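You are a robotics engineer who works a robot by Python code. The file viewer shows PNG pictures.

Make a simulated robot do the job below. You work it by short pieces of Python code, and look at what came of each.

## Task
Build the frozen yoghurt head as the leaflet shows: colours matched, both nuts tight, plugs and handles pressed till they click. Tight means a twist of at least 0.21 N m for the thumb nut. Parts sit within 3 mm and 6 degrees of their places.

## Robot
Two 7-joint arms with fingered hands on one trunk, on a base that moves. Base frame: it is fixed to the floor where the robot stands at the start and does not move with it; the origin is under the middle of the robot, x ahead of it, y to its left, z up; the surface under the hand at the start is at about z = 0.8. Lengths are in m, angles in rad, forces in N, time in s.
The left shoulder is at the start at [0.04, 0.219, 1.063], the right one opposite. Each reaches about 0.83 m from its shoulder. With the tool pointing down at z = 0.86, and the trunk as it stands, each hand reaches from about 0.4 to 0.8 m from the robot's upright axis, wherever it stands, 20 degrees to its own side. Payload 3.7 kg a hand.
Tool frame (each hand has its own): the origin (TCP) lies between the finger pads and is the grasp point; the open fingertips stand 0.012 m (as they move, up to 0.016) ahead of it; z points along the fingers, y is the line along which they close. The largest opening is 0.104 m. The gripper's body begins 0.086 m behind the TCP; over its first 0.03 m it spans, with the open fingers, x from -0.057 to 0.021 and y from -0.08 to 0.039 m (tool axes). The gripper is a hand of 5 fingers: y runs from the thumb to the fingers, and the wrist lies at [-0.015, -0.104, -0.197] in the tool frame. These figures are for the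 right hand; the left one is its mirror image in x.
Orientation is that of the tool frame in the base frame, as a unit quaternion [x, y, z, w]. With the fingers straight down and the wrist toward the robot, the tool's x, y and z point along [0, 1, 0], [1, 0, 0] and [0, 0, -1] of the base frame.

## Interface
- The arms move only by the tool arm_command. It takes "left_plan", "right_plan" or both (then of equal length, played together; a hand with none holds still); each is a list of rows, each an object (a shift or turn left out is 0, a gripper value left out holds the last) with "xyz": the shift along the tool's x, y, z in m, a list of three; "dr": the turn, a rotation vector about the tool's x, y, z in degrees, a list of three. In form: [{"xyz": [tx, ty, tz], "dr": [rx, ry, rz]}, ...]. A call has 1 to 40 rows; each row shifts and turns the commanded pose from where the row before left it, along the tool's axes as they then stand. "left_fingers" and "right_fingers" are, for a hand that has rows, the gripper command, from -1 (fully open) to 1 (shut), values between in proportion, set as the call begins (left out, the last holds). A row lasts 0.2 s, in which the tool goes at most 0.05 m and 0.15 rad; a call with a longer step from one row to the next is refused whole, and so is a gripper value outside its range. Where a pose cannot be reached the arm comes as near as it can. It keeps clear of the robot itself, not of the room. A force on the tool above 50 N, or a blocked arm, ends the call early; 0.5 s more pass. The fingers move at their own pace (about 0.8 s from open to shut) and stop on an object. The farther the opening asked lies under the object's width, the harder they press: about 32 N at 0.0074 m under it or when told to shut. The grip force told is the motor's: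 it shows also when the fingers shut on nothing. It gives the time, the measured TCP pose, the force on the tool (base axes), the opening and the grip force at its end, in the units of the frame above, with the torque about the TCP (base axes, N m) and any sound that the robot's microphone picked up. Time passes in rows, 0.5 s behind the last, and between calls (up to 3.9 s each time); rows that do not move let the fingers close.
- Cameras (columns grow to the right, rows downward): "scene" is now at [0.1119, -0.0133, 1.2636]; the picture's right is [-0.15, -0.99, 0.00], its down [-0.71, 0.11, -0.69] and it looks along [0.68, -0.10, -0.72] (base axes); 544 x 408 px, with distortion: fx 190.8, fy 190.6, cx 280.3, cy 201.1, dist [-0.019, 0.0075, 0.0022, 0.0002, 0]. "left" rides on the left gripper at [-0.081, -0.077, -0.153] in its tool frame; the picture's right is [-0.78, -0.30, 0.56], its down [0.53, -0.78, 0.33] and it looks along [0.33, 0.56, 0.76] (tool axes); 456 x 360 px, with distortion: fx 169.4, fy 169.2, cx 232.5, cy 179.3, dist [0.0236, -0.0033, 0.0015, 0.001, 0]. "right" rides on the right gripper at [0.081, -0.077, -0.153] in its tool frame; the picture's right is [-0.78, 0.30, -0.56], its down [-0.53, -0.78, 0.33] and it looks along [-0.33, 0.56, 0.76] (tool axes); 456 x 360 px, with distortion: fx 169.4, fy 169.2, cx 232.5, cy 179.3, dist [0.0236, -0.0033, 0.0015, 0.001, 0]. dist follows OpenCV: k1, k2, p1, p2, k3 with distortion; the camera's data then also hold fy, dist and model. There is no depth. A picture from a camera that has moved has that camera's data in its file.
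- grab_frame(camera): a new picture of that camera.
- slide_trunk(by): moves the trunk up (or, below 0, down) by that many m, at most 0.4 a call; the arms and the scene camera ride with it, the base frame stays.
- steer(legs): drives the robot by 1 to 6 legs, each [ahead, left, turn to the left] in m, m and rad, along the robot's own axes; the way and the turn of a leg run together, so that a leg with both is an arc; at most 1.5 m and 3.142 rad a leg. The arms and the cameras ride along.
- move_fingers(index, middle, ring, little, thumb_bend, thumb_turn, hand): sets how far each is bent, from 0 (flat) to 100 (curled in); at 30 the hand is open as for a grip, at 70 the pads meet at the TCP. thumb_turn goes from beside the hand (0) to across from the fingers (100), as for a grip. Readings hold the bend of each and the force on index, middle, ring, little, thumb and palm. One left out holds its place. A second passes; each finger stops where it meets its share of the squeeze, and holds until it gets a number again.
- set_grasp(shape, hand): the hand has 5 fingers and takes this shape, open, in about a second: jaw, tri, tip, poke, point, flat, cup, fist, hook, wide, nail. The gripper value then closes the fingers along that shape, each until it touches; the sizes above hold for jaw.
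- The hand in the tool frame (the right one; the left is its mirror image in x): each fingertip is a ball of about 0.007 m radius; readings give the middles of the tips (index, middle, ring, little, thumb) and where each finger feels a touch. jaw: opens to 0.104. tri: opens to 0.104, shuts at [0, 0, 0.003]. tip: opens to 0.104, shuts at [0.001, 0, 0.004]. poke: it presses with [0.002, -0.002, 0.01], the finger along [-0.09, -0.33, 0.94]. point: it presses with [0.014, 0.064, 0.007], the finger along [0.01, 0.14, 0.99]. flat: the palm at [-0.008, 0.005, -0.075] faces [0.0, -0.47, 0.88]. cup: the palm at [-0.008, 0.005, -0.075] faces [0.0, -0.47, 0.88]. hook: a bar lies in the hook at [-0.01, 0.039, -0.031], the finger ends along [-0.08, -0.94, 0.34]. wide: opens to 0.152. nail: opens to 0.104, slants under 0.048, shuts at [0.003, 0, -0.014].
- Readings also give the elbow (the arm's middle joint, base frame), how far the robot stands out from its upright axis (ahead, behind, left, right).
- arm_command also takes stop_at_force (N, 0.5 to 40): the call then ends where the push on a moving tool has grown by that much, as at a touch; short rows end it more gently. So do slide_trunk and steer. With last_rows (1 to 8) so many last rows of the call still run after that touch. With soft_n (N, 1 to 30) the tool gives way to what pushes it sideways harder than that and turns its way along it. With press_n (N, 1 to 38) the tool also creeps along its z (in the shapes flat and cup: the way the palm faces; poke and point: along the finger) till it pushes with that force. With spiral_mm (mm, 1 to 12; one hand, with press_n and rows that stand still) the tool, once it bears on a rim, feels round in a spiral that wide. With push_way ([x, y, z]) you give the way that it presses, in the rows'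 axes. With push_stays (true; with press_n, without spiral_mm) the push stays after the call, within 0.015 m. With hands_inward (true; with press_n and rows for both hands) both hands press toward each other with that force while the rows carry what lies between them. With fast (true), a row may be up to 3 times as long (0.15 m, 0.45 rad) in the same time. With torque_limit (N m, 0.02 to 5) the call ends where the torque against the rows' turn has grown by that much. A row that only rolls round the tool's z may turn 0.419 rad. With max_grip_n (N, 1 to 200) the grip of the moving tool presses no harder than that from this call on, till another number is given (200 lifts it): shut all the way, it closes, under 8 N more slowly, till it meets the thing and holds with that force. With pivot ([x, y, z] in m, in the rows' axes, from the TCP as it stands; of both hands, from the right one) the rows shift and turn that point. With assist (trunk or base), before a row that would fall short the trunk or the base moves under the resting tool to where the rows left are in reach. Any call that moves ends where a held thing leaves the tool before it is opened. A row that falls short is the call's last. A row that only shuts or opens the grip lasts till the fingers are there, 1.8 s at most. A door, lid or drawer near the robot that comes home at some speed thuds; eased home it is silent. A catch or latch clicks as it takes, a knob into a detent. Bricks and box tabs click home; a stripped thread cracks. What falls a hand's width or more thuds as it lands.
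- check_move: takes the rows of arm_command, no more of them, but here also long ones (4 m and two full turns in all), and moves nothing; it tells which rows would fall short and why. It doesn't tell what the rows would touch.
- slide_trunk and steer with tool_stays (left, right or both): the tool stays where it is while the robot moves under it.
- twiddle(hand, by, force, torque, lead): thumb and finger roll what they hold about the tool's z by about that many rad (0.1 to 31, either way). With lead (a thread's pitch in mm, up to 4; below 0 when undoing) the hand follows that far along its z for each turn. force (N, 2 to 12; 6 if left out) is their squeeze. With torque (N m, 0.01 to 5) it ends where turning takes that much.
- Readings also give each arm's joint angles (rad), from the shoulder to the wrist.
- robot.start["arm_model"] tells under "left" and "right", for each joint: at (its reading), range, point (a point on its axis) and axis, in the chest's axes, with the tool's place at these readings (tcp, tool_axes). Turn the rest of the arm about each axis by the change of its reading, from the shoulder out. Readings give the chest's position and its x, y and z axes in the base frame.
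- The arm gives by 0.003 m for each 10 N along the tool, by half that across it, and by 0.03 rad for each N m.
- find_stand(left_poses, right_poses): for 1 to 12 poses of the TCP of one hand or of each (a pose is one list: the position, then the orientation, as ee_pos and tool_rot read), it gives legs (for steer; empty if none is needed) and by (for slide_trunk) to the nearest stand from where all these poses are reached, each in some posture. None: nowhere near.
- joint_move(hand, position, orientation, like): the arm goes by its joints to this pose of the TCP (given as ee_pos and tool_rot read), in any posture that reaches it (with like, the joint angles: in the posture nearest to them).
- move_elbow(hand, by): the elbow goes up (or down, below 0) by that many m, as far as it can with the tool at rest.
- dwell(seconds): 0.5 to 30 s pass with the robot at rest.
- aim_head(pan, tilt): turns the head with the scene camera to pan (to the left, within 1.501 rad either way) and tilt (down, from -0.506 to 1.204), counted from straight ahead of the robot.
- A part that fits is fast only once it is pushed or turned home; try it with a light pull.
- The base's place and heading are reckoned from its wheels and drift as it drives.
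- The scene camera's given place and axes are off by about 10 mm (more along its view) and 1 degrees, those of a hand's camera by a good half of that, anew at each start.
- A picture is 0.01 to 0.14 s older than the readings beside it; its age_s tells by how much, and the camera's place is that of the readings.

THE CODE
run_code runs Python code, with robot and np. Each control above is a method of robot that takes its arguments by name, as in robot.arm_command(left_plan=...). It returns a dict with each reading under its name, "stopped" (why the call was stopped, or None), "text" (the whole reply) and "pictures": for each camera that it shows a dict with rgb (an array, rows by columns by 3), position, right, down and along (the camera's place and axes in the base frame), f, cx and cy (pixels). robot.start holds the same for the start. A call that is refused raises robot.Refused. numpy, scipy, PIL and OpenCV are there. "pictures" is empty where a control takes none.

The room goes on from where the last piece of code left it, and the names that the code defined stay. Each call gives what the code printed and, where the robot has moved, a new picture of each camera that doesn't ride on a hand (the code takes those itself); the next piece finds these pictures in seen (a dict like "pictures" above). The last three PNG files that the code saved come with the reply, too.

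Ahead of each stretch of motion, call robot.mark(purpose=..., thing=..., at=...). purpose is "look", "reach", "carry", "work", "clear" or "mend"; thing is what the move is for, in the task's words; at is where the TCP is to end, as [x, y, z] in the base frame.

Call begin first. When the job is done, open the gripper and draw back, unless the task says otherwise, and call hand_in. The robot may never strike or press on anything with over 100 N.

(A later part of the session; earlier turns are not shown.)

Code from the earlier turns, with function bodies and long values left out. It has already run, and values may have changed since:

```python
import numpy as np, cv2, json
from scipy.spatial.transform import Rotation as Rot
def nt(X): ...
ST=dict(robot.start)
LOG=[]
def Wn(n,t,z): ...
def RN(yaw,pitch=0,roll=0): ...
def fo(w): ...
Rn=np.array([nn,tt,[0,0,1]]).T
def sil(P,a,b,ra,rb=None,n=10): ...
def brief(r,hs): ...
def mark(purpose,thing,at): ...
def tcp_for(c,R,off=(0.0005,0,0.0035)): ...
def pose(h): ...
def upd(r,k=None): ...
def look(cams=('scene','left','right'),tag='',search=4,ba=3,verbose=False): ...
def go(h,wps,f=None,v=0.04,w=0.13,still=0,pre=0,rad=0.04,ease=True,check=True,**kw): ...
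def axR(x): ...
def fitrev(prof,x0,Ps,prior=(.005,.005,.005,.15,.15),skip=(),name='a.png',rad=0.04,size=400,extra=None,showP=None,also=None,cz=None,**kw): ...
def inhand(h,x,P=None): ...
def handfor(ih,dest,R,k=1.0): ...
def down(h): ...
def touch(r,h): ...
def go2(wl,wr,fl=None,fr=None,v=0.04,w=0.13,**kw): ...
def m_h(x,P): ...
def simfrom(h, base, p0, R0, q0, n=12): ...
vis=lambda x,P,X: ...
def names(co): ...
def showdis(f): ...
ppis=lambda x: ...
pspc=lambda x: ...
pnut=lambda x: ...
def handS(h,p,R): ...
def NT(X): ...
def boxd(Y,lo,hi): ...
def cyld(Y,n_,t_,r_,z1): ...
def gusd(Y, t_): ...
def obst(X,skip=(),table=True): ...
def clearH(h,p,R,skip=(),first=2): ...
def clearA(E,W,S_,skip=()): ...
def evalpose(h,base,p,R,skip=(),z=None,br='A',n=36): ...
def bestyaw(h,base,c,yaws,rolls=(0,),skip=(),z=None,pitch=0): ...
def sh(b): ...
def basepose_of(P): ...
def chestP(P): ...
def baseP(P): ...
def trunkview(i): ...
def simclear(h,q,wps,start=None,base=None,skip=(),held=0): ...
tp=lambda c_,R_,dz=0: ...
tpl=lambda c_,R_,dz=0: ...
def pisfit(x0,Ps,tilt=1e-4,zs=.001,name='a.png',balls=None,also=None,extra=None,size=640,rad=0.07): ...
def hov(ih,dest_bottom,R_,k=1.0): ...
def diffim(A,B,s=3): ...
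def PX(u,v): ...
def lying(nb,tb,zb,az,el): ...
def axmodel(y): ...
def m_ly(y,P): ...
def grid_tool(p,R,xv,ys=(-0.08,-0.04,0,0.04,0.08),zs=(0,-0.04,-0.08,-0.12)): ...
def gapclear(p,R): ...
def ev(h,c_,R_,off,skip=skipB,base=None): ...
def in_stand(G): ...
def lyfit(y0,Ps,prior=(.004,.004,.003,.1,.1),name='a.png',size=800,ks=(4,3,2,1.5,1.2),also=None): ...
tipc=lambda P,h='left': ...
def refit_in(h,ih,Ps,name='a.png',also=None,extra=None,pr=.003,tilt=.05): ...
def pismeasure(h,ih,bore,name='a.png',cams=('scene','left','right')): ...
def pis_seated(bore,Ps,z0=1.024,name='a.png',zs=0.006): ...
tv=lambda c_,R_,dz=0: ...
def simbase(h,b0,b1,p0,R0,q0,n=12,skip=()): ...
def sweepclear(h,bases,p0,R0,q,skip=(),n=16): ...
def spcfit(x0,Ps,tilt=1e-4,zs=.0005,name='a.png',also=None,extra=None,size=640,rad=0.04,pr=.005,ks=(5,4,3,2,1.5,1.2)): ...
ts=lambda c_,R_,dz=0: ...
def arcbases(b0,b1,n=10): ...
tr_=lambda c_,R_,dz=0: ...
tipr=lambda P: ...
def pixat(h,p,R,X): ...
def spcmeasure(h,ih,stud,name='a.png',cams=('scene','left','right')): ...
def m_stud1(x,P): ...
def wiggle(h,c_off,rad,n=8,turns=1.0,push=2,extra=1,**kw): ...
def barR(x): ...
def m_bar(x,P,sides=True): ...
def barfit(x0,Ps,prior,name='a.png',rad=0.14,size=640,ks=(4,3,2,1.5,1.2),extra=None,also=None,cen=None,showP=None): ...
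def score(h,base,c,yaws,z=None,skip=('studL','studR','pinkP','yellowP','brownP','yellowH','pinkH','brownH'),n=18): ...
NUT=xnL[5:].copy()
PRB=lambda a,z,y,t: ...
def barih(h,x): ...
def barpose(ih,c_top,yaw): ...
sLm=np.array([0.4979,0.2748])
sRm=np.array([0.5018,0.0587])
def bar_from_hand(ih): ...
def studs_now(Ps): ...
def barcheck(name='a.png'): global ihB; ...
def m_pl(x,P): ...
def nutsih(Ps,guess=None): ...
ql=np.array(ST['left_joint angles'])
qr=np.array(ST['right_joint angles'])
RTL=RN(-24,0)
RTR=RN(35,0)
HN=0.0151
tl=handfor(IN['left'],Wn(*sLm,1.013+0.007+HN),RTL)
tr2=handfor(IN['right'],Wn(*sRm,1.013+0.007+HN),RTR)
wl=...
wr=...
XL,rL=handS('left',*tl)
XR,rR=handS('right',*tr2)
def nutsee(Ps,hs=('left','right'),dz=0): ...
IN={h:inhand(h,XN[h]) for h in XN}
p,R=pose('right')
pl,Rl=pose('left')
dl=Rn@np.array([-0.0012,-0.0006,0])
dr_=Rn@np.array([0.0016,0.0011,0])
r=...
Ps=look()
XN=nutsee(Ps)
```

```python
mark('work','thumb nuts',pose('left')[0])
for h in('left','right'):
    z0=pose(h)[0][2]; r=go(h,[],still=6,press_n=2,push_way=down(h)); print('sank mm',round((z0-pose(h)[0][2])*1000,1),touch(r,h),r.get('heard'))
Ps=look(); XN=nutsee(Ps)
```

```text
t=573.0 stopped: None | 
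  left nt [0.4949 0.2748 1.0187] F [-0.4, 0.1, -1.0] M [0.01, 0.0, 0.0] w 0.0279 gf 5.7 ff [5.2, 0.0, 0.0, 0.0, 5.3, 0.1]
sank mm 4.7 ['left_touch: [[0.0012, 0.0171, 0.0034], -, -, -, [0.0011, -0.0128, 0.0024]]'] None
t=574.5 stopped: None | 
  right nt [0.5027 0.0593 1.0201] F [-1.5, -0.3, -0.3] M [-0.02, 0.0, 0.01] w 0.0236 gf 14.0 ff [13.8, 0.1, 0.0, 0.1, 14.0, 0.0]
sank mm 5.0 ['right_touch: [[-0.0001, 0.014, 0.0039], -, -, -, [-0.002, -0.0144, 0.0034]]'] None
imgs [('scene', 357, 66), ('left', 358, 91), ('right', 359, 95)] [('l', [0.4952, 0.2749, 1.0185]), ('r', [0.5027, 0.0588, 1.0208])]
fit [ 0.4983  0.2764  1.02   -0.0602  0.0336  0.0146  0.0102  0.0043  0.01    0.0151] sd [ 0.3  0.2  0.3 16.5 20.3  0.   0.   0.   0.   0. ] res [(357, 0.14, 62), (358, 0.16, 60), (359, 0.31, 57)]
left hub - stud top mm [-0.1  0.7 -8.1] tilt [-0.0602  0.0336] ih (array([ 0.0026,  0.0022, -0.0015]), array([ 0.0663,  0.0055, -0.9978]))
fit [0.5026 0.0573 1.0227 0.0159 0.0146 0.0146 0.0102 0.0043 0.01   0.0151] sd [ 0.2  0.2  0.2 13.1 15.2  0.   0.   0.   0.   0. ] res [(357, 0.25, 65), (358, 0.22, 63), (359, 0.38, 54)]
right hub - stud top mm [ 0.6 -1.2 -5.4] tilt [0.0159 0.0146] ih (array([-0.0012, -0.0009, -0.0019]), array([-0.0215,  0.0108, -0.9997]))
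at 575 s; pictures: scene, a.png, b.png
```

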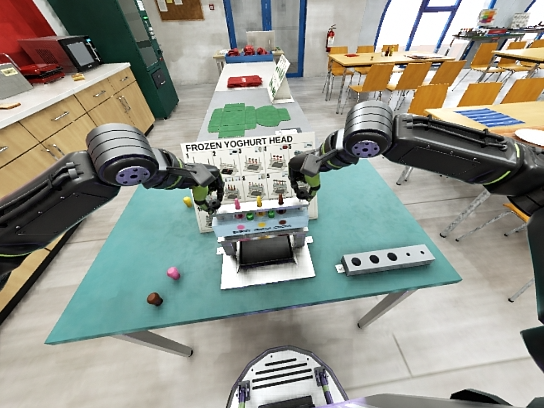

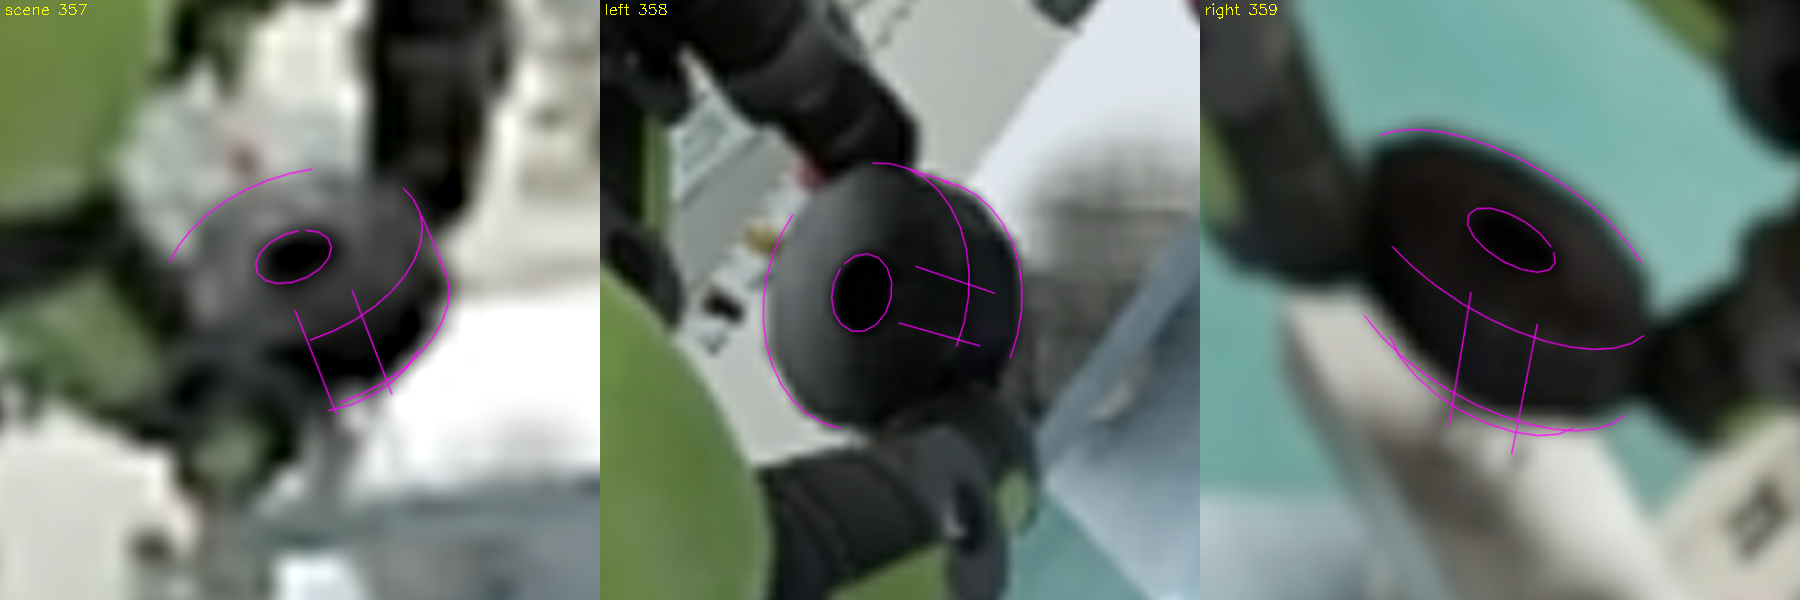

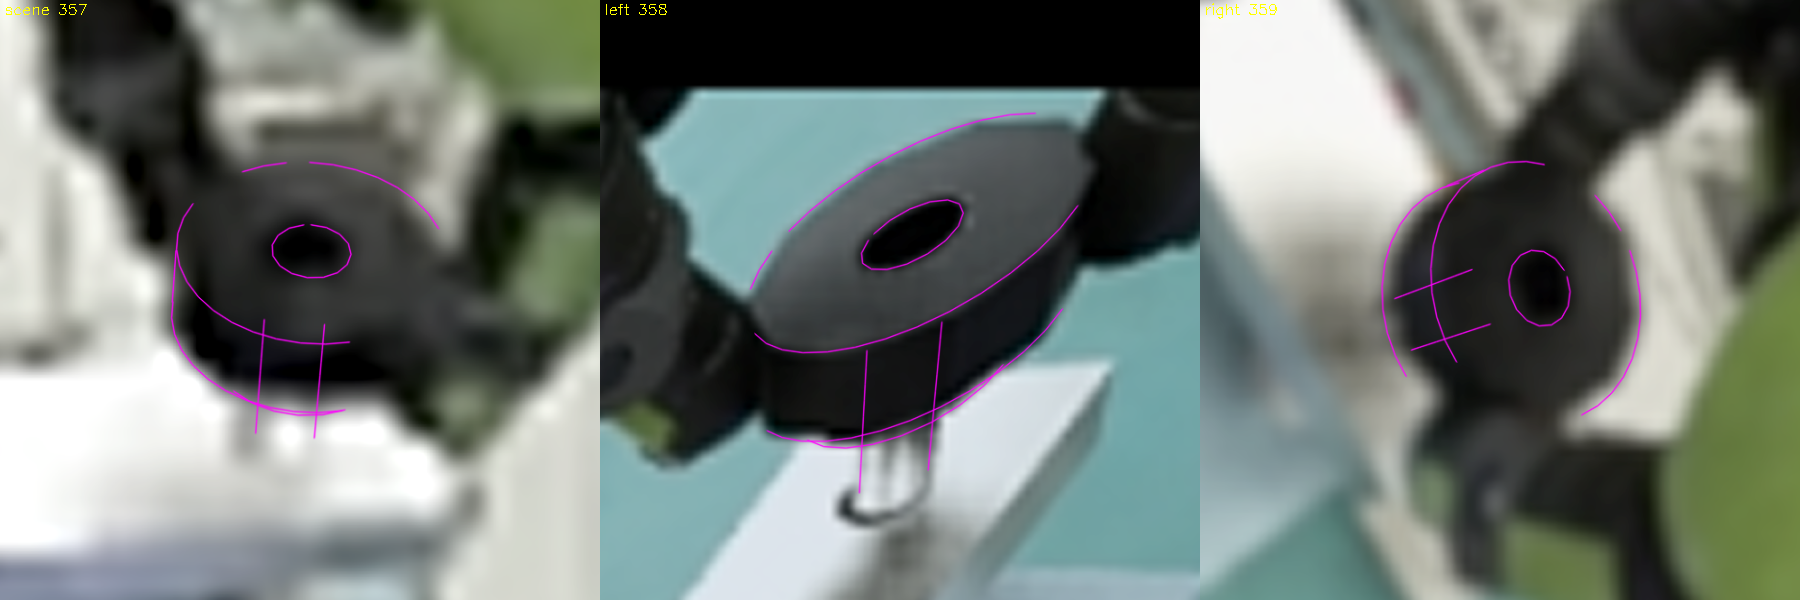

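```python
IN={h:inhand(h,XN[h]) for h in XN}
for h,d,dz in(('left',(0,-0.0004),0.0095),('right',(-0.0006,0.0003),0.0122)):
    p,R=pose(h); r=go(h,[(p+Rn@np.array([d[0],d[1],-dz]),R)],v=0.002,stop_at_force=2.5); print('sank mm',round((p[2]-pose(h)[0][2])*1000,1),touch(r,h),r.get('heard'))
Ps=look(); XN=nutsee(Ps)
```

```text
t=576.3 stopped: stopped in row 6 (left hand): the force on the tool changed by as much as was asked; the commanded pose now lies on the row's line, as far along as the tool got | 
  left nt [0.4938 0.2736 1.0133] F [-1.2, 0.6, 0.6] M [-0.05, -0.01, -0.02] w 0.0275 gf 8.4 ff [6.6, 0.0, 0.0, 0.0, 7.3, 0.1]
   err mm [-1.4 -1.   4.3] deg [ 0.  -0.   0.1] q [ 1.29  0.75 -1.05  2.1   1.09 -1.5   0.77]
sank mm 5.2 ['left_touch: [[0.001, 0.0163, 0.0032], -, -, -, [0.0005, -0.013, 0.0029]]'] None
t=578.3 stopped: stopped in row 8 (right hand): the force on the tool changed by as much as was asked; the commanded pose now lies on the row's line, as far along as the tool got | 
  right nt [0.5012 0.0593 1.0129] F [0.1, 0.0, 1.0] M [-0.01, -0.01, 0.01] w 0.0234 gf 13.9 ff [13.4, 0.1, 0.0, 0.1, 13.7, 0.0]
   err mm [-0.9  0.1  4.4] deg [ 0.  -0.1 -0. ] q [ 1.54  0.84 -1.36  2.08  1.24 -1.23  0.7 ]
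sank mm 7.8 ['right_touch: [[0.0005, 0.0137, 0.0033], -, -, -, [-0.0007, -0.0151, 0.0025]]'] None
imgs [('scene', 360, 70), ('left', 361, 90), ('right', 362, 90)] [('l', [0.4948, 0.2739, 1.0128]), ('r', [0.502, 0.0587, 1.0126])]
fit [ 0.4979  0.2755  1.0146 -0.033   0.024   0.0146  0.0102  0.0043  0.01    0.0151] sd [ 0.3  0.2  0.3 17.3 21.6  0.   0.   0.   0.   0. ] res [(360, 0.22, 61), (361, 0.16, 52), (362, 0.25, 54)]
left hub - stud top mm [ -0.4   0.2 -13.5] tilt [-0.033  0.024] ih (array([ 0.0027,  0.0022, -0.0019]), array([ 0.0384,  0.0087, -0.9992]))
fit [0.5022 0.0578 1.0138 0.0011 0.0024 0.0146 0.0102 0.0043 0.01   0.0151] sd [ 0.2  0.2  0.2 10.3 13.7  0.   0.   0.   0.   0. ] res [(360, 0.22, 65), (361, 0.18, 65), (362, 0.17, 56)]
right hub - stud top mm [  0.4  -0.9 -14.3] tilt [0.0011 0.0024] ih (array([-0.0009, -0.0003, -0.0012]), array([-0.0029,  0.0099, -0.9999]))
at 578 s; pictures: scene, a.png, b.png
```

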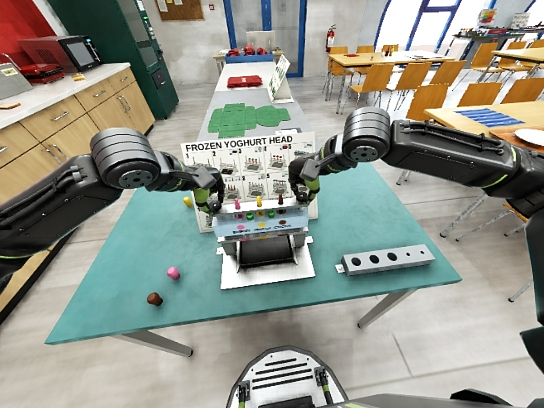

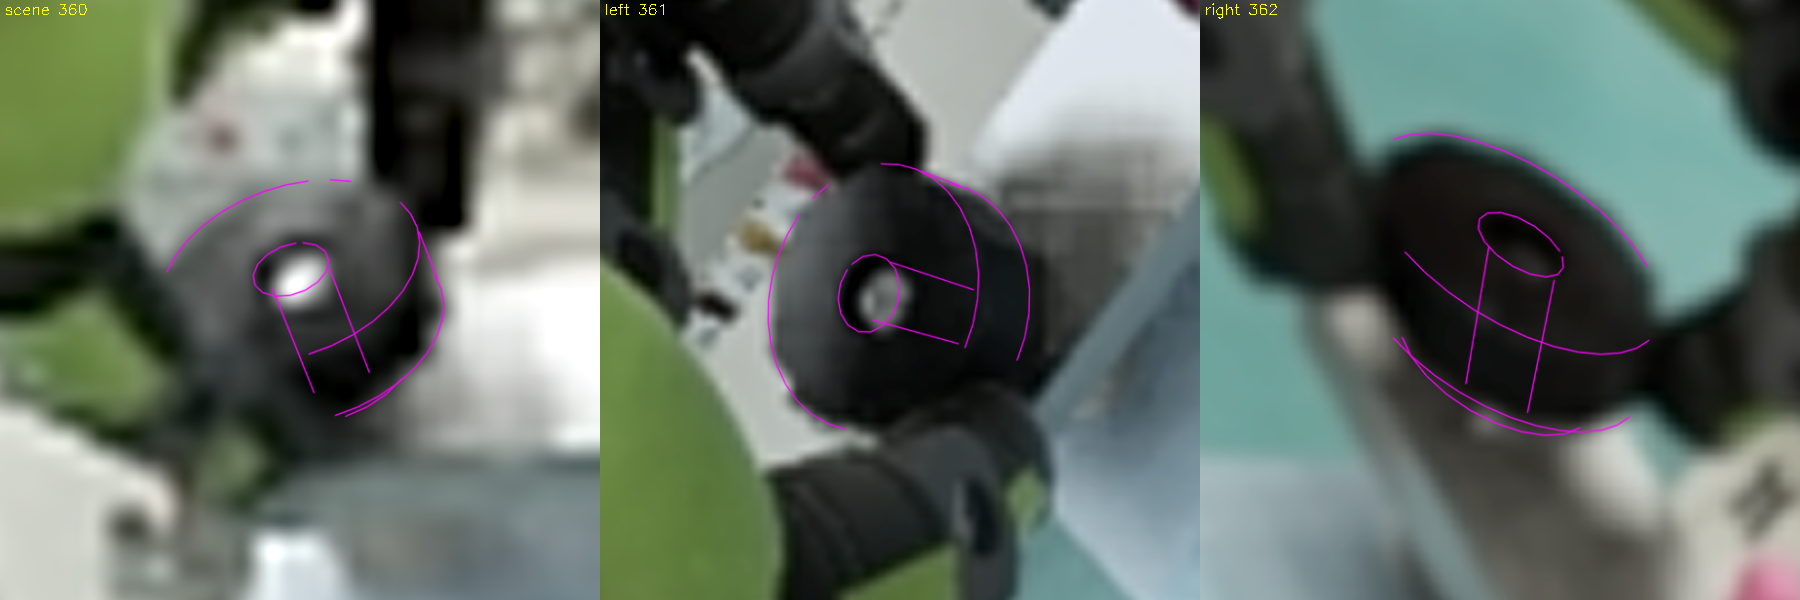

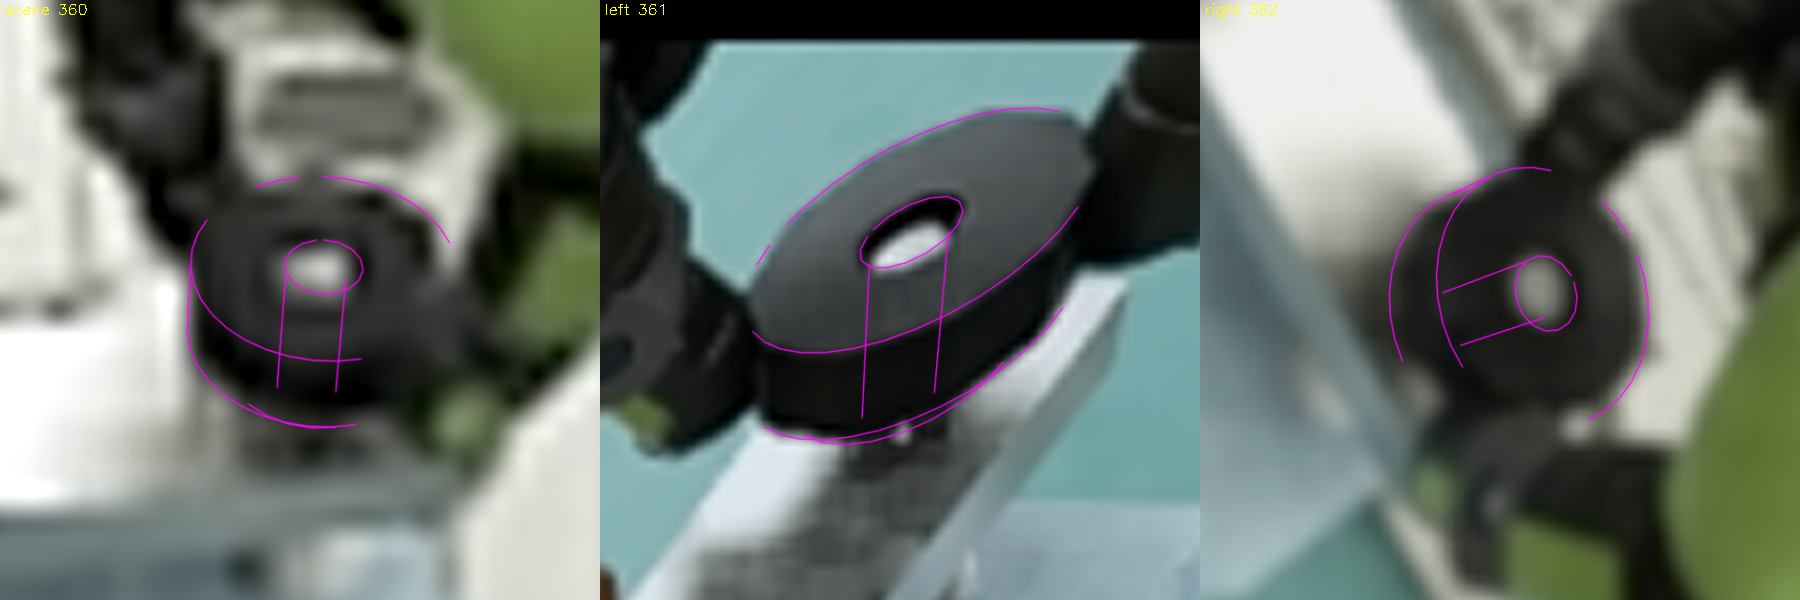

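```python
IN={h:inhand(h,XN[h]) for h in XN}; z0L=XN['left'][2]; z0R=XN['right'][2]
mark('work','left thumb nut',Wn(*sLm,1.009))
pl,Rl=pose('left')
r=go('left',[(tcp_for(Wn(*sLm,pl[2]-0.0033),RTL,np.array([0.0003,0,0.0033])),RTL)],f=fo(0.034),v=0.003,pre=1)
def tw(h,by,**kw):
    p0=pose(h)[0]; r=robot.twiddle(hand=h,by=by,**kw); upd(r,{h:1.0}); brief(r,[h]); print('  hand moved mm',np.round((nt(pose(h)[0])-nt(p0))*1000,1),'q',r[h+'_joint angles'],r.get('heard')); return r
r=tw('left',6.3,lead=1.25,force=6,torque=0.3)
IN['left']=(np.array([0.0003,0,-0.0015]),np.array([0,0,-1.]))
Ps=look(); XN1=nutsee(Ps,('left',)); print('nut sank mm',(z0L-XN1['left'][2])*1000)
```

```text
t=579.6 stopped: None | 
  left nt [0.4976 0.2745 1.013 ] F [-1.3, 0.4, 0.5] M [-0.01, -0.01, 0.05] w 0.0294 gf 0.0 ff [0.1, 0.1, 0.0, 0.0, 1.4, 0.1]
   err mm [-0.3 -0.   0.5] deg [-0.1  0.2  0.2] q [ 1.29  0.75 -1.05  2.09  1.09 -1.5   0.76]
t=604.0 stopped: None | fingers rolled: 6.266 / strokes: 11
  left nt [0.4976 0.273  1.0132] F [-0.6, -0.4, -0.2] M [0.0, -0.03, 0.01] w 0.0393 gf 0.0 ff [0.2, 0.0, 0.1, 0.1, 0.0, 0.1]
  hand moved mm [-0.  -1.5  0.2] q [1.292, 0.752, -1.049, 2.093, 1.087, -1.494, 0.763] None
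imgs [('scene', 363, 72), ('left', 364, 93), ('right', 365, 87)] [('l', [0.4977, 0.2737, 1.012]), ('r', [0.5021, 0.0587, 1.0125])]
fit [ 0.4972  0.2752  1.0132 -0.0299  0.0215  0.0146  0.0102  0.0043  0.01    0.0151] sd [ 0.2  0.2  0.3 15.4 17.3  0.   0.   0.   0.   0. ] res [(363, 0.2, 76), (364, 0.18, 72), (365, 0.41, 83)]
left hub - stud top mm [ -1.1  -0.  -14.9] tilt [-0.0299  0.0215] ih (array([ 0.0012, -0.0012, -0.0012]), array([ 0.0351,  0.0067, -0.9994]))
nut sank mm 1.4404350954326794
at 604 s; pictures: scene, a.png
```

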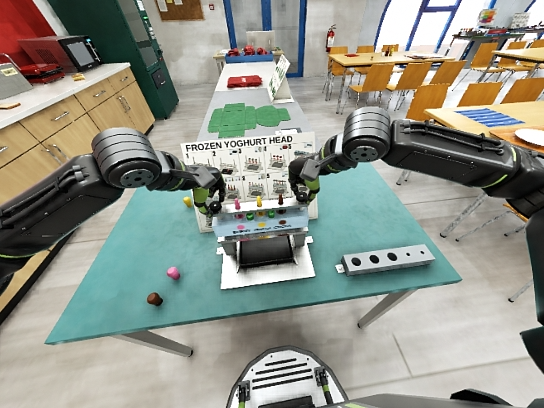

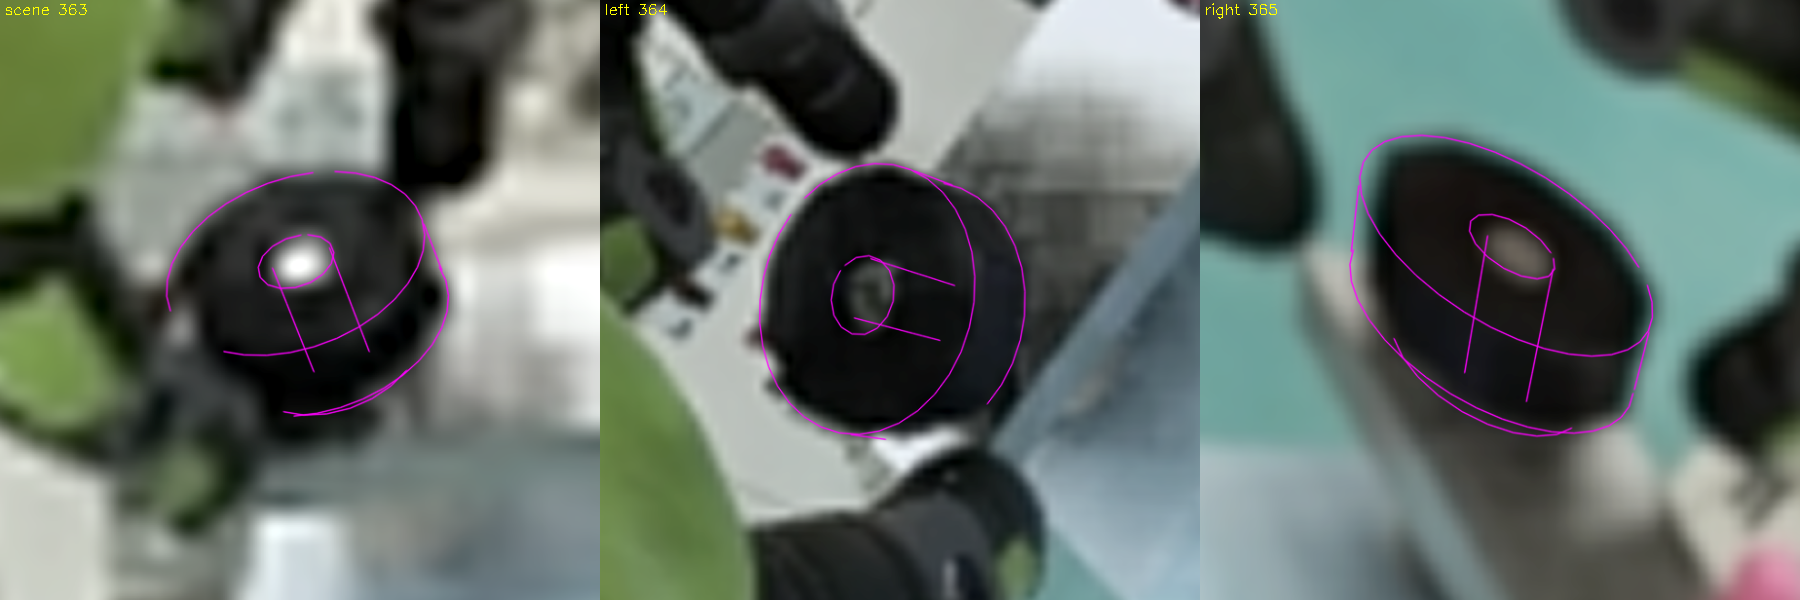

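```python
r=tw('left',17,lead=1.25,force=6,torque=0.3)
Ps=look(); XN1=nutsee(Ps,('left',)); print('nut sank mm',(z0L-XN1['left'][2])*1000)
```

```text
t=708.3 stopped: it turns too hard, or the strokes slip, at about 0.21 N m | fingers rolled: 16.895 / strokes: 29
  left nt [0.4977 0.2759 1.0117] F [0.4, -1.1, 0.2] M [0.0, -0.04, -0.02] w 0.0458 gf 0.1 ff [0.1, 0.0, 0.0, 0.0, 0.0, 0.0]
  hand moved mm [-0.   2.2 -0.3] q [1.377, 0.696, -1.155, 2.129, 0.97, -1.67, 1.169] None
imgs [('scene', 366, 62), ('left', 367, 105), ('right', 368, 90)] [('l', [0.4975, 0.2763, 1.0116]), ('r', [0.5021, 0.0588, 1.0125])]
fit [ 0.4977  0.2753  1.0093 -0.0393  0.0187  0.0146  0.0102  0.0043  0.01    0.0151] sd [ 0.2  0.2  0.4 16.9 17.5  0.   0.   0.   0.   0. ] res [(366, 0.18, 57), (367, 0.21, 77), (368, 0.39, 85)]
left hub - stud top mm [ -0.5  -0.1 -18.8] tilt [-0.0393  0.0187] ih (array([-0.0009,  0.0003,  0.0022]), array([ 0.0372,  0.0169, -0.9992]))
nut sank mm 5.314101289824569
at 708 s; pictures: scene, a.png
```

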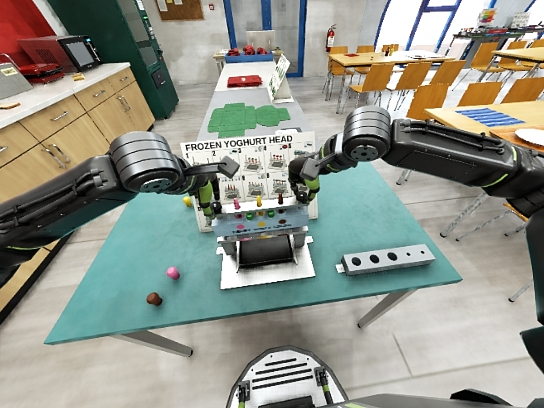

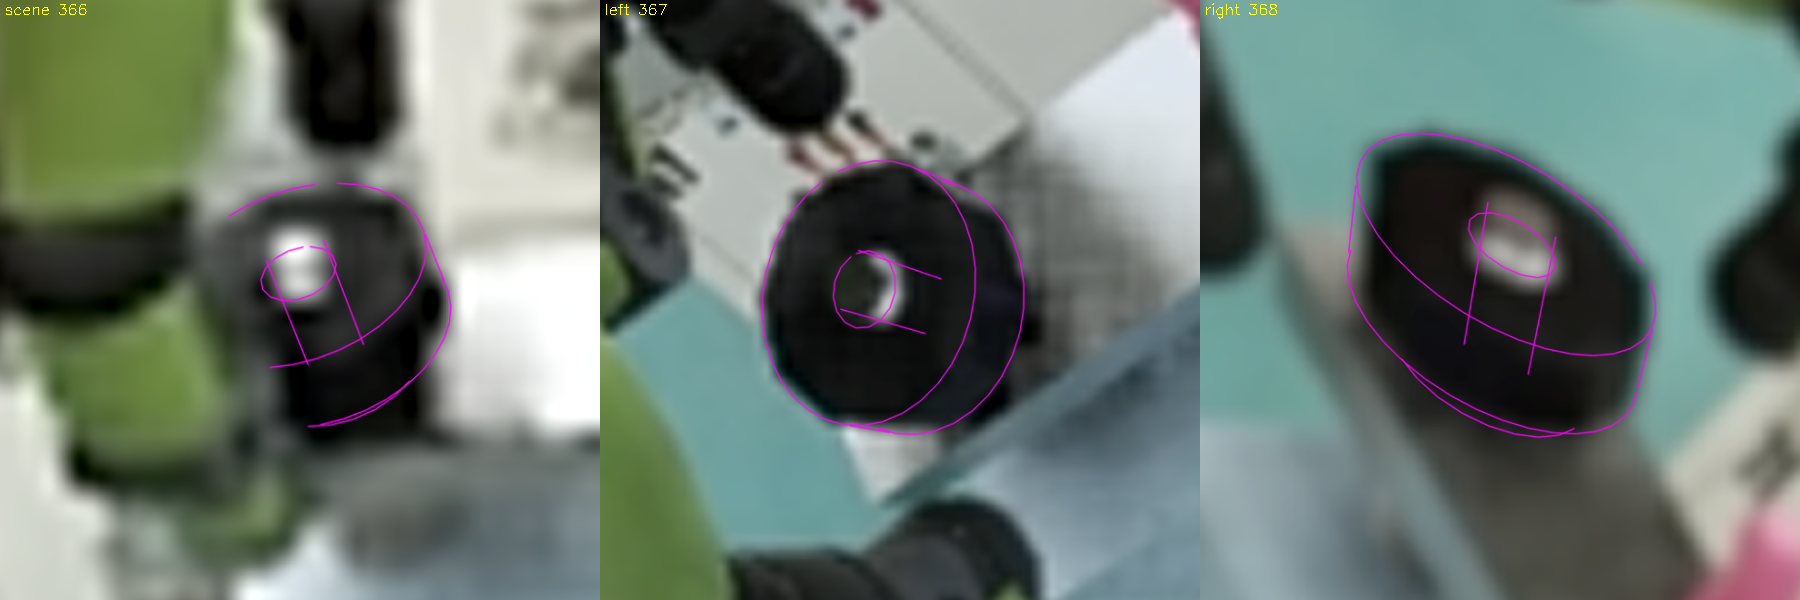

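```python
def yawof(h): y=Rn.T@pose(h)[1][:,1]; return np.degrees(np.arctan2(y[1],y[0]))
print(yawof('left'),ST['left_fingertips'])
yl=yawof('left'); R_=RN(yl,0); cL=Wn(0.4978,0.2751,1.0043)
r=go('left',[(tcp_for(cL,R_,np.array([0.0002,0,0.0033])),R_)],f=fo(0.036),v=0.003,stop_at_force=3)
r=go('left',[],f=1,still=5,max_grip_n=200); print(touch(r,'left'),r['left_fingertips'])
```

```text
-3.9911493573838066 [[-0.0002, 0.0301, 0.0043], [0.0087, -0.0045, -0.0464], [0.025, -0.0069, -0.056], [0.0354, -0.0087, -0.0621], [0.0006, -0.0312, 0.0032]]
t=709.4 stopped: None | 
  left nt [0.4973 0.2746 1.0074] F [0.3, -0.8, 0.6] M [0.0, 0.0, 0.01] w 0.0327 gf 0.1 ff [0.0, 0.0, 0.0, 0.0, 0.0, 0.0]
   err mm [-0.9 -0.6 -0.3] deg [ 0.2 -0.1  0.1] q [ 1.38  0.69 -1.18  2.13  0.96 -1.66  1.18]
t=711.2 stopped: None | 
  left nt [0.4969 0.2743 1.0071] F [-2.0, -0.5, -0.9] M [0.0, -0.06, -0.05] w 0.0177 gf 32.2 ff [29.7, 0.1, 0.0, 0.0, 31.1, 0.0]
['left_touch: [[0.0001, 0.0147, 0.0041], -, -, -, [0.0, -0.0139, 0.0037]]'] [[-0.0002, 0.0178, 0.0036], [0.0084, -0.0031, -0.0566], [0.0248, -0.0062, -0.0643], [0.0359, -0.0054, -0.0697], [0.0007, -0.0184, 0.0025]]
at 711 s; pictures: scene
```

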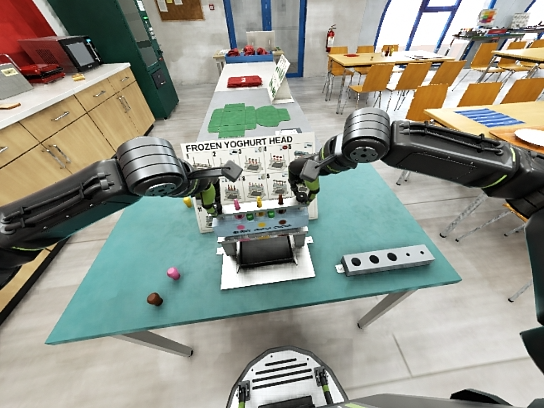

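```python
def wrist(h,deg,lim,step=1.5):
    y0=yawof(h); rows=[{'xyz':[0,0,0],'dr':[0,0,step]}]*int(deg/step)
    t=robot.check_move(**{h+'_plan':rows})['text'].split('\n')[0]; assert t.startswith('every'),t
    r=robot.arm_command(**{h+'_plan':rows},torque_limit=lim); upd(r,{h:1.0}); brief(r,[h]); print('  turned',round(y0-yawof(h),1),touch(r,h),[r[h+'_fingertips'][i] for i in(0,4)],r.get('heard')); return r
r=wrist('left',30,0.28)
print([l for l in r['text'].split('\n') if 'mean' in l or 'moment' in l])
```

```text
t=716.0 stopped: stopped in row 16 (left hand): the torque grew by the amount asked; the commanded pose is now the measured one | 
  left nt [0.4972 0.2758 1.0061] F [-0.6, -0.3, -0.2] M [-0.01, -0.05, 0.25] w 0.0181 gf 31.8 ff [29.4, 0.1, 0.0, 0.0, 30.6, 0.0]
  turned 21.0 ['left_touch: [[0.0, 0.0149, 0.0045], -, -, -, [-0.002, -0.0132, 0.0027]]'] [[-0.0001, 0.0188, 0.0047], [-0.0026, -0.0181, 0.0028]] None
['left_moment: [-0.01, -0.05, 0.25]', 'right_moment: [0.01, -0.03, -0.02]']
at 716 s; pictures: scene
```

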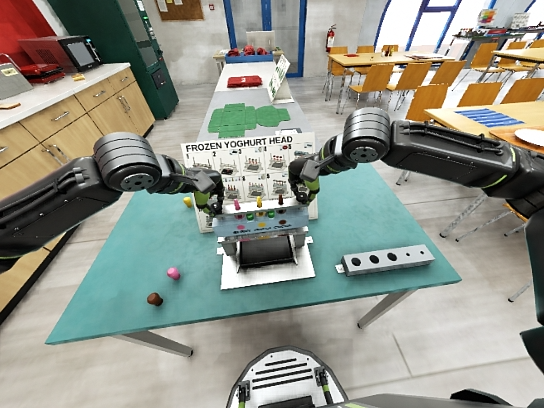

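```python
r=wrist('left',14,0.09,step=1.0)
r=upd(robot.dwell(seconds=0.5)); print(r['left_moment'],[l for l in r['text'].split('\n') if 'mean' in l])
```

```text
t=722.8 stopped: stopped in row 5 (left hand): the torque grew by the amount asked; the commanded pose is now the measured one | 
  left nt [0.4964 0.2765 1.006 ] F [-2.1, -0.8, 0.0] M [0.0, -0.03, 0.48] w 0.0209 gf 32.1 ff [30.5, 0.1, 0.0, 0.0, 32.6, 0.0]
  turned 3.2 ['left_touch: [[-0.0015, 0.016, 0.0033], -, -, -, [0.0014, -0.0131, 0.0027]]'] [[0.0001, 0.0203, 0.0035], [-0.0004, -0.0173, 0.0033]] None
[0.03, -0.05, 0.47] ['left_mean force: [-2.88, 0.29, 0.07]', 'right_mean force: [-0.11, -0.33, 0.14]']
at 724 s; pictures: scene
```

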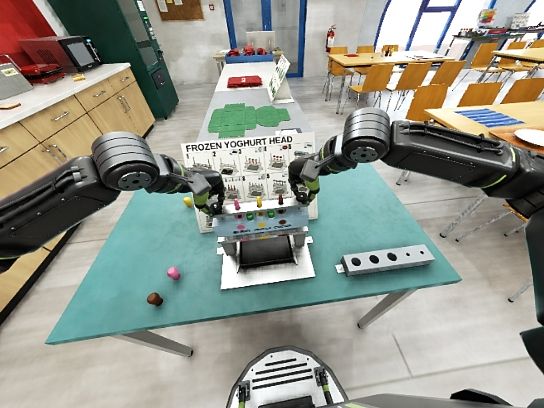

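```python
mark('clear','left thumb nut',pose('left')[0])
r=go('left',[],f=fo(0.044),still=3); print(r.get('heard'))
mark('work','right thumb nut',Wn(*sRm,1.008))
Ps=look(); XN=nutsee(Ps,('right',)); print(ST['right_finger forces'])
r=tw('right',17,lead=1.4,force=6,torque=0.3)
IN['right']=(np.array([0,0,0.0]),np.array([0,0,-1.]))
Ps=look(); XN1=nutsee(Ps,('right',)); print('nut sank mm',(z0R-XN1['right'][2])*1000,yawof('right'))
```

```text
t=726.1 stopped: None | 
  left nt [0.4965 0.2765 1.0059] F [1.0, -0.6, -0.4] M [0.01, -0.01, -0.01] w 0.0451 gf 0.1 ff [0.0, 0.1, 0.0, 0.1, 0.0, 0.0]
None
imgs [('scene', 369, 71), ('left', 370, 91), ('right', 371, 89)] [('l', [0.4964, 0.2762, 1.0058]), ('r', [0.5021, 0.0589, 1.0125])]
fit [ 0.5021  0.0579  1.0143 -0.0046  0.0141  0.0146  0.0102  0.0043  0.01    0.0151] sd [ 0.2  0.2  0.2 14.1 14.2  0.   0.   0.   0.   0. ] res [(369, 0.2, 62), (370, 0.18, 58), (371, 0.17, 57)]
right hub - stud top mm [  0.   -0.9 -13.8] tilt [-0.0046  0.0141] ih (array([-0.0009, -0.0006, -0.0018]), array([-0.0049,  0.0229, -0.9997]))
[13.1, 0.1, 0.1, 0.0, 13.0, 0.0]
t=811.6 stopped: it turns too hard, or the strokes slip, at about 0.20 N m | fingers rolled: 16.79 / strokes: 25
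  right nt [0.5126 0.0516 1.0076] F [-4.0, 2.7, 0.1] M [0.02, 0.01, -0.04] w 0.036 gf 0.0 ff [0.0, 0.0, 0.0, 0.1, 4.1, 0.0]
  hand moved mm [10.5 -7.3 -4.9] q [1.761, 0.744, -1.632, 2.112, 1.082, -1.391, 1.379] None
imgs [('scene', 372, 73), ('left', 373, 91), ('right', 374, 102)] [('l', [0.4959, 0.2762, 1.0062]), ('r', [0.5113, 0.0498, 1.0071])]
fit [ 0.5111  0.051   1.0088 -0.0141  0.0115  0.0146  0.0102  0.0043  0.01    0.0151] sd [ 0.4  0.4  0.5 25.8 23.8  0.   0.   0.   0.   0. ] res [(372, 0.4, 46), (373, 0.52, 30), (374, 0.43, 45)]
right hub - stud top mm [  9.2  -7.9 -19.3] tilt [-0.0141  0.0115] ih (array([ 0.0013, -0.    , -0.0016]), array([ 0.0242,  0.0233, -0.9994]))
nut sank mm 5.05614397112053 4.782070256933541
at 821 s; pictures: scene, b.png
```

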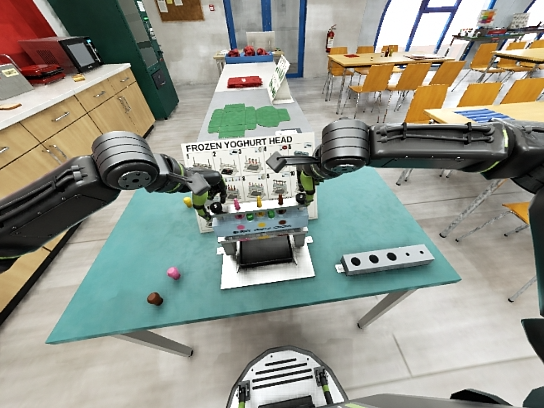

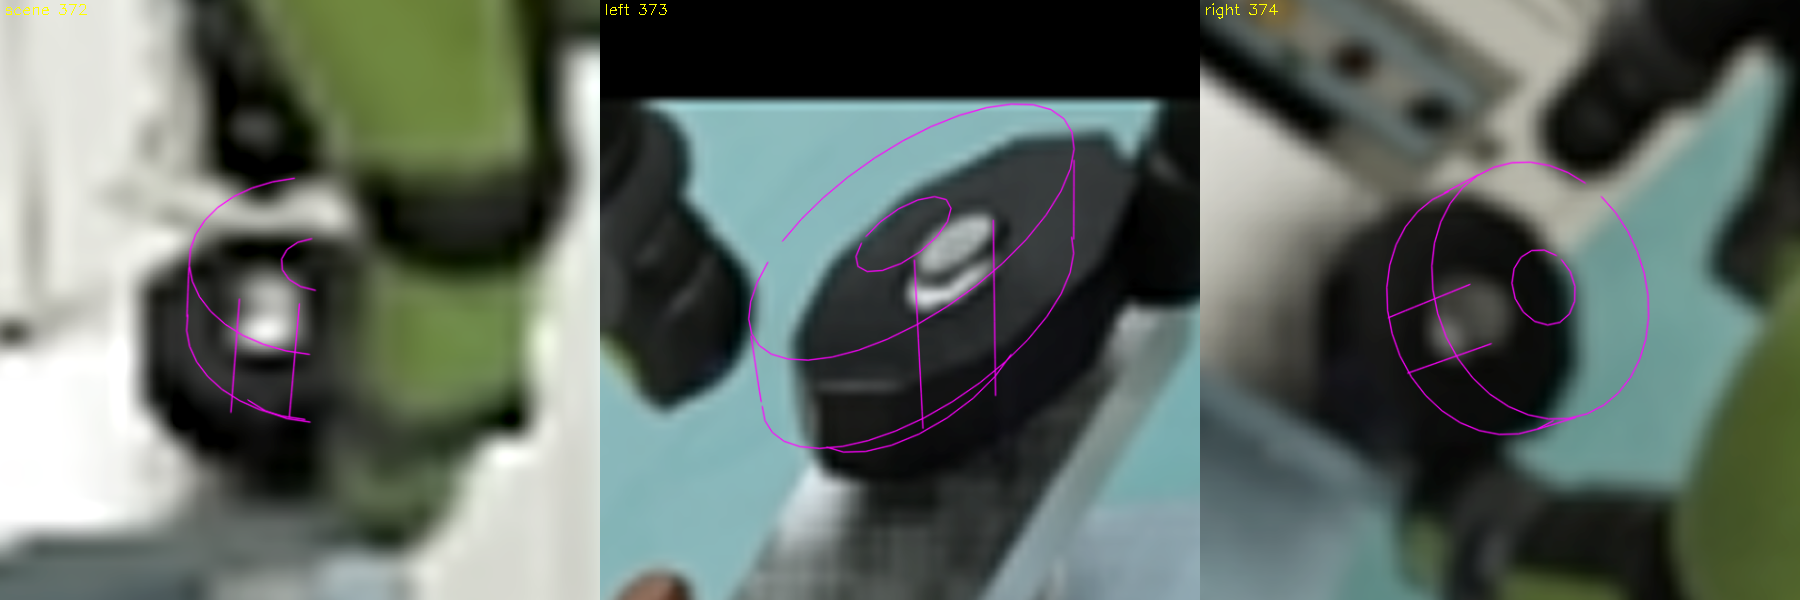

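```python
def nut_on(s_,Ps,name,z=1.0095): return fitrev(pnut,np.r_[s_,z,0,0,NUT],Ps,prior=[.001,.001,.002,.02,.02]+[1e-5]*5,name=name,rad=0.035,size=600,also=lambda P:sil(P,Wn(*s_,1.009),Wn(*s_,1.013),0.0033))
xR_=nut_on(sRm,Ps,'a.png'); xL_=nut_on(sLm,Ps,'b.png')
print(inhand('right',xR_),ST['right_fingertips'],touch(ST,'right') if 'text' in ST else '', Rot.from_matrix(pose('right')[1]@RN(yawof('right')).T).as_rotvec(degrees=True))
```

```text
fit [ 0.5019  0.0583  1.0102 -0.0056  0.0109  0.0146  0.0102  0.0043  0.01    0.0151] sd [ 0.2  0.2  0.2 10.  11.5  0.   0.   0.   0.   0. ] res [(372, 0.15, 64), (373, 0.23, 80), (374, 0.46, 60)]
fit [0.4971 0.2751 1.0093 0.0057 0.0002 0.0146 0.0102 0.0043 0.01   0.0151] sd [ 0.2  0.2  0.3 14.  14.4  0.   0.   0.   0.   0. ] res [(372, 0.31, 82), (373, 0.21, 76), (374, 0.25, 27)]
(array([ 0.0093, -0.0086, -0.0031]), array([ 0.0158,  0.022 , -0.9996])) [[0.0003, 0.0249, 0.0038], [-0.0082, -0.0039, -0.0482], [-0.0253, -0.0077, -0.0547], [-0.0365, -0.0075, -0.0616], [-0.0003, -0.0286, 0.0035]] ['right_touch: [-, -, -, -, [0.0024, -0.0233, 0.004]]'] [ 0.4797 -0.7408  0.0034]
at 821 s; pictures: a.png, b.png
```

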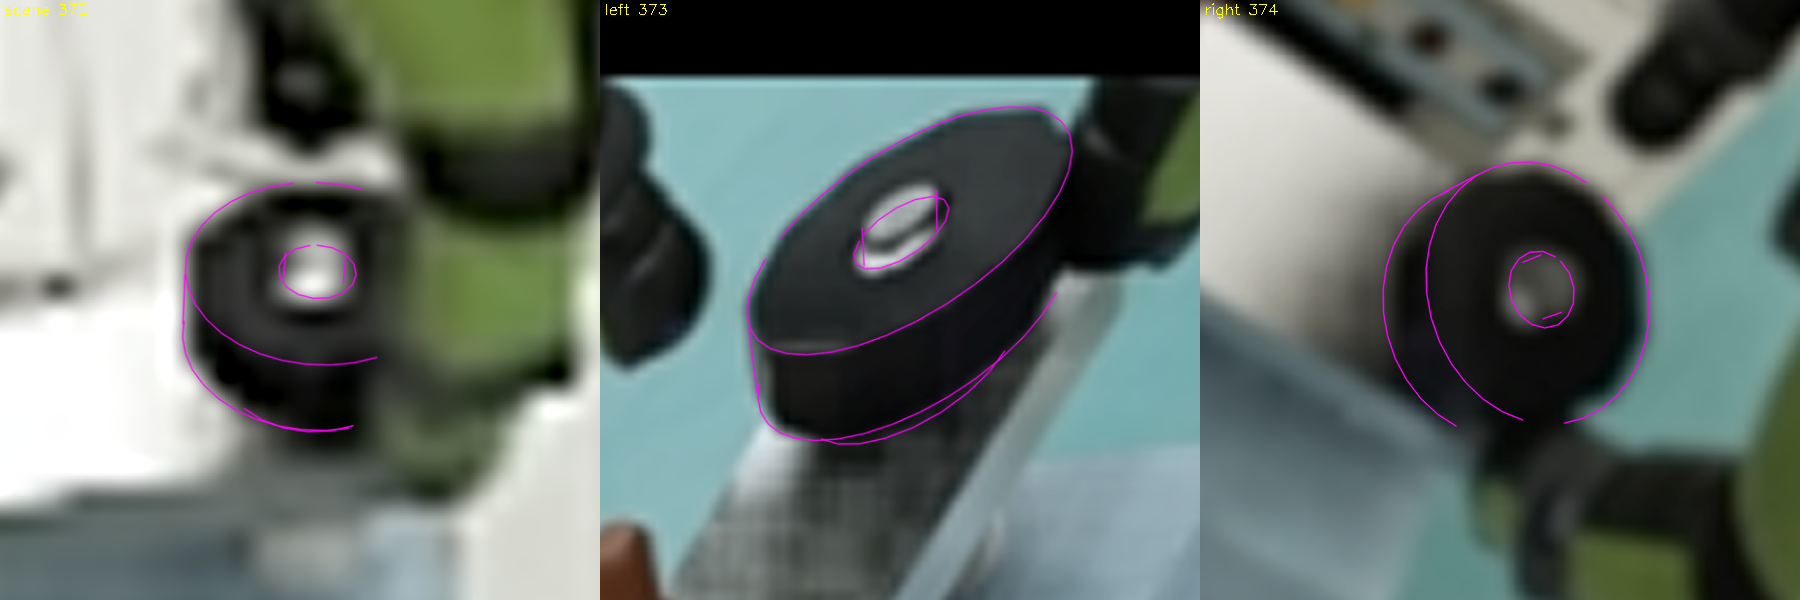

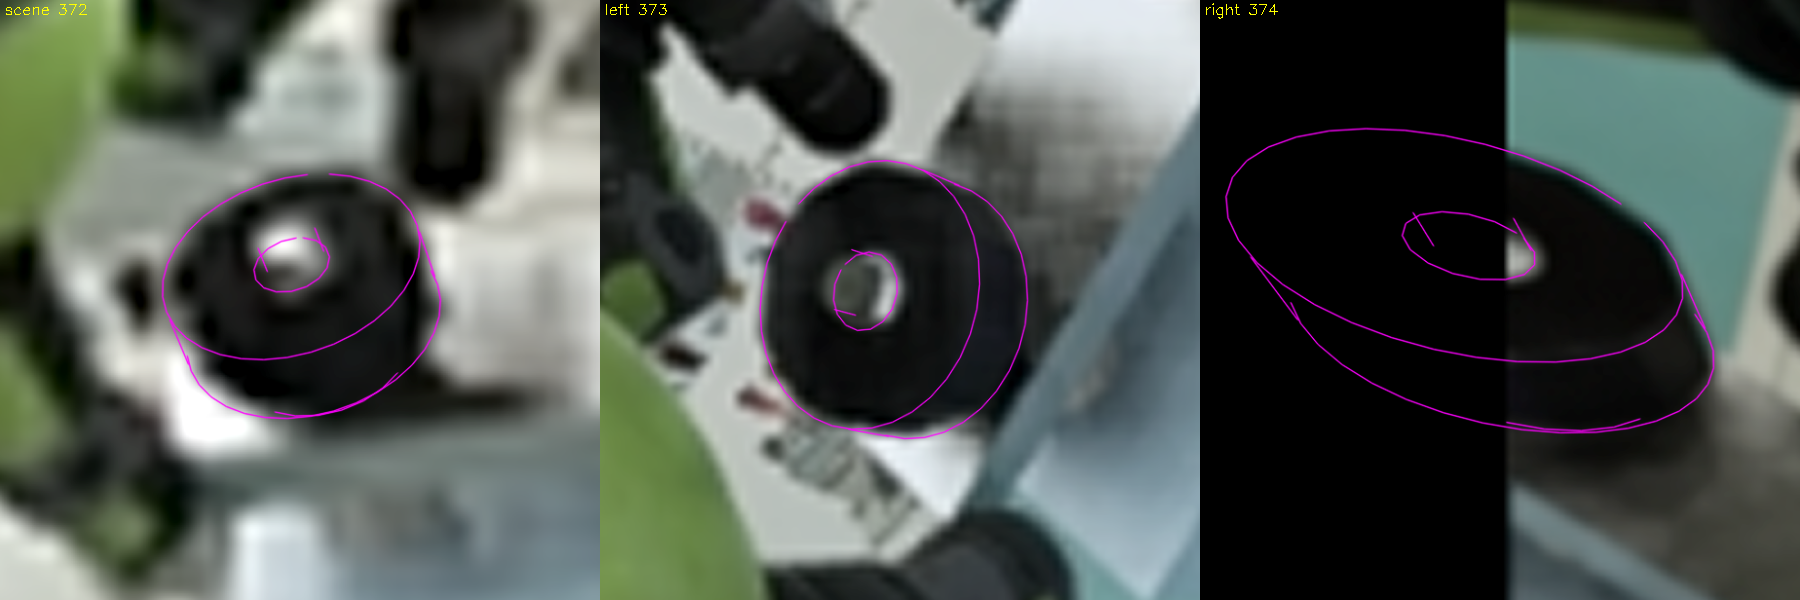

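```python
cR=Wn(0.5019,0.0585,1.0046); ONR=np.array([0.0002,-0.0005,0.0035]); p,R=pose('right')
R1=RN(8,0); R_=RN(38,0)
r=go('right',[(tcp_for(cR+[0,0,0.0008],R1,ONR),R1,0.002),(tcp_for(cR,R_,ONR),R_)],f=fo(0.044),v=0.005,w=0.1)
Ps=look(); xR_=nut_on(sRm,Ps,'a.png',z=1.010); print(inhand('right',xR_))
```

```text
t=828.6 stopped: None | 
  right nt [0.5037 0.0595 1.0088] F [0.6, 0.6, 0.0] M [-0.04, -0.01, -0.02] w 0.0441 gf 0.1 ff [0.1, 0.1, 0.0, 0.1, 0.1, 0.0]
   err mm [2.6 1.7 1.4] deg [ 0.  -0.2  0.1] q [ 1.73  0.85 -1.59  2.05  1.32 -1.07  0.66]
imgs [('scene', 375, 66), ('left', 376, 91), ('right', 377, 91)] [('l', [0.4964, 0.2763, 1.006]), ('r', [0.5048, 0.0601, 1.0096])]
fit [0.5019 0.0583 1.0105 0.004  0.0027 0.0146 0.0102 0.0043 0.01   0.0151] sd [ 0.1  0.2  0.2 10.4 11.5  0.   0.   0.   0.   0. ] res [(375, 0.21, 84), (376, 0.35, 91), (377, 0.34, 69)]
(array([ 0.0004, -0.0033, -0.0008]), array([-0.0055,  0.0019, -1.    ]))
at 829 s; pictures: scene, a.png
```

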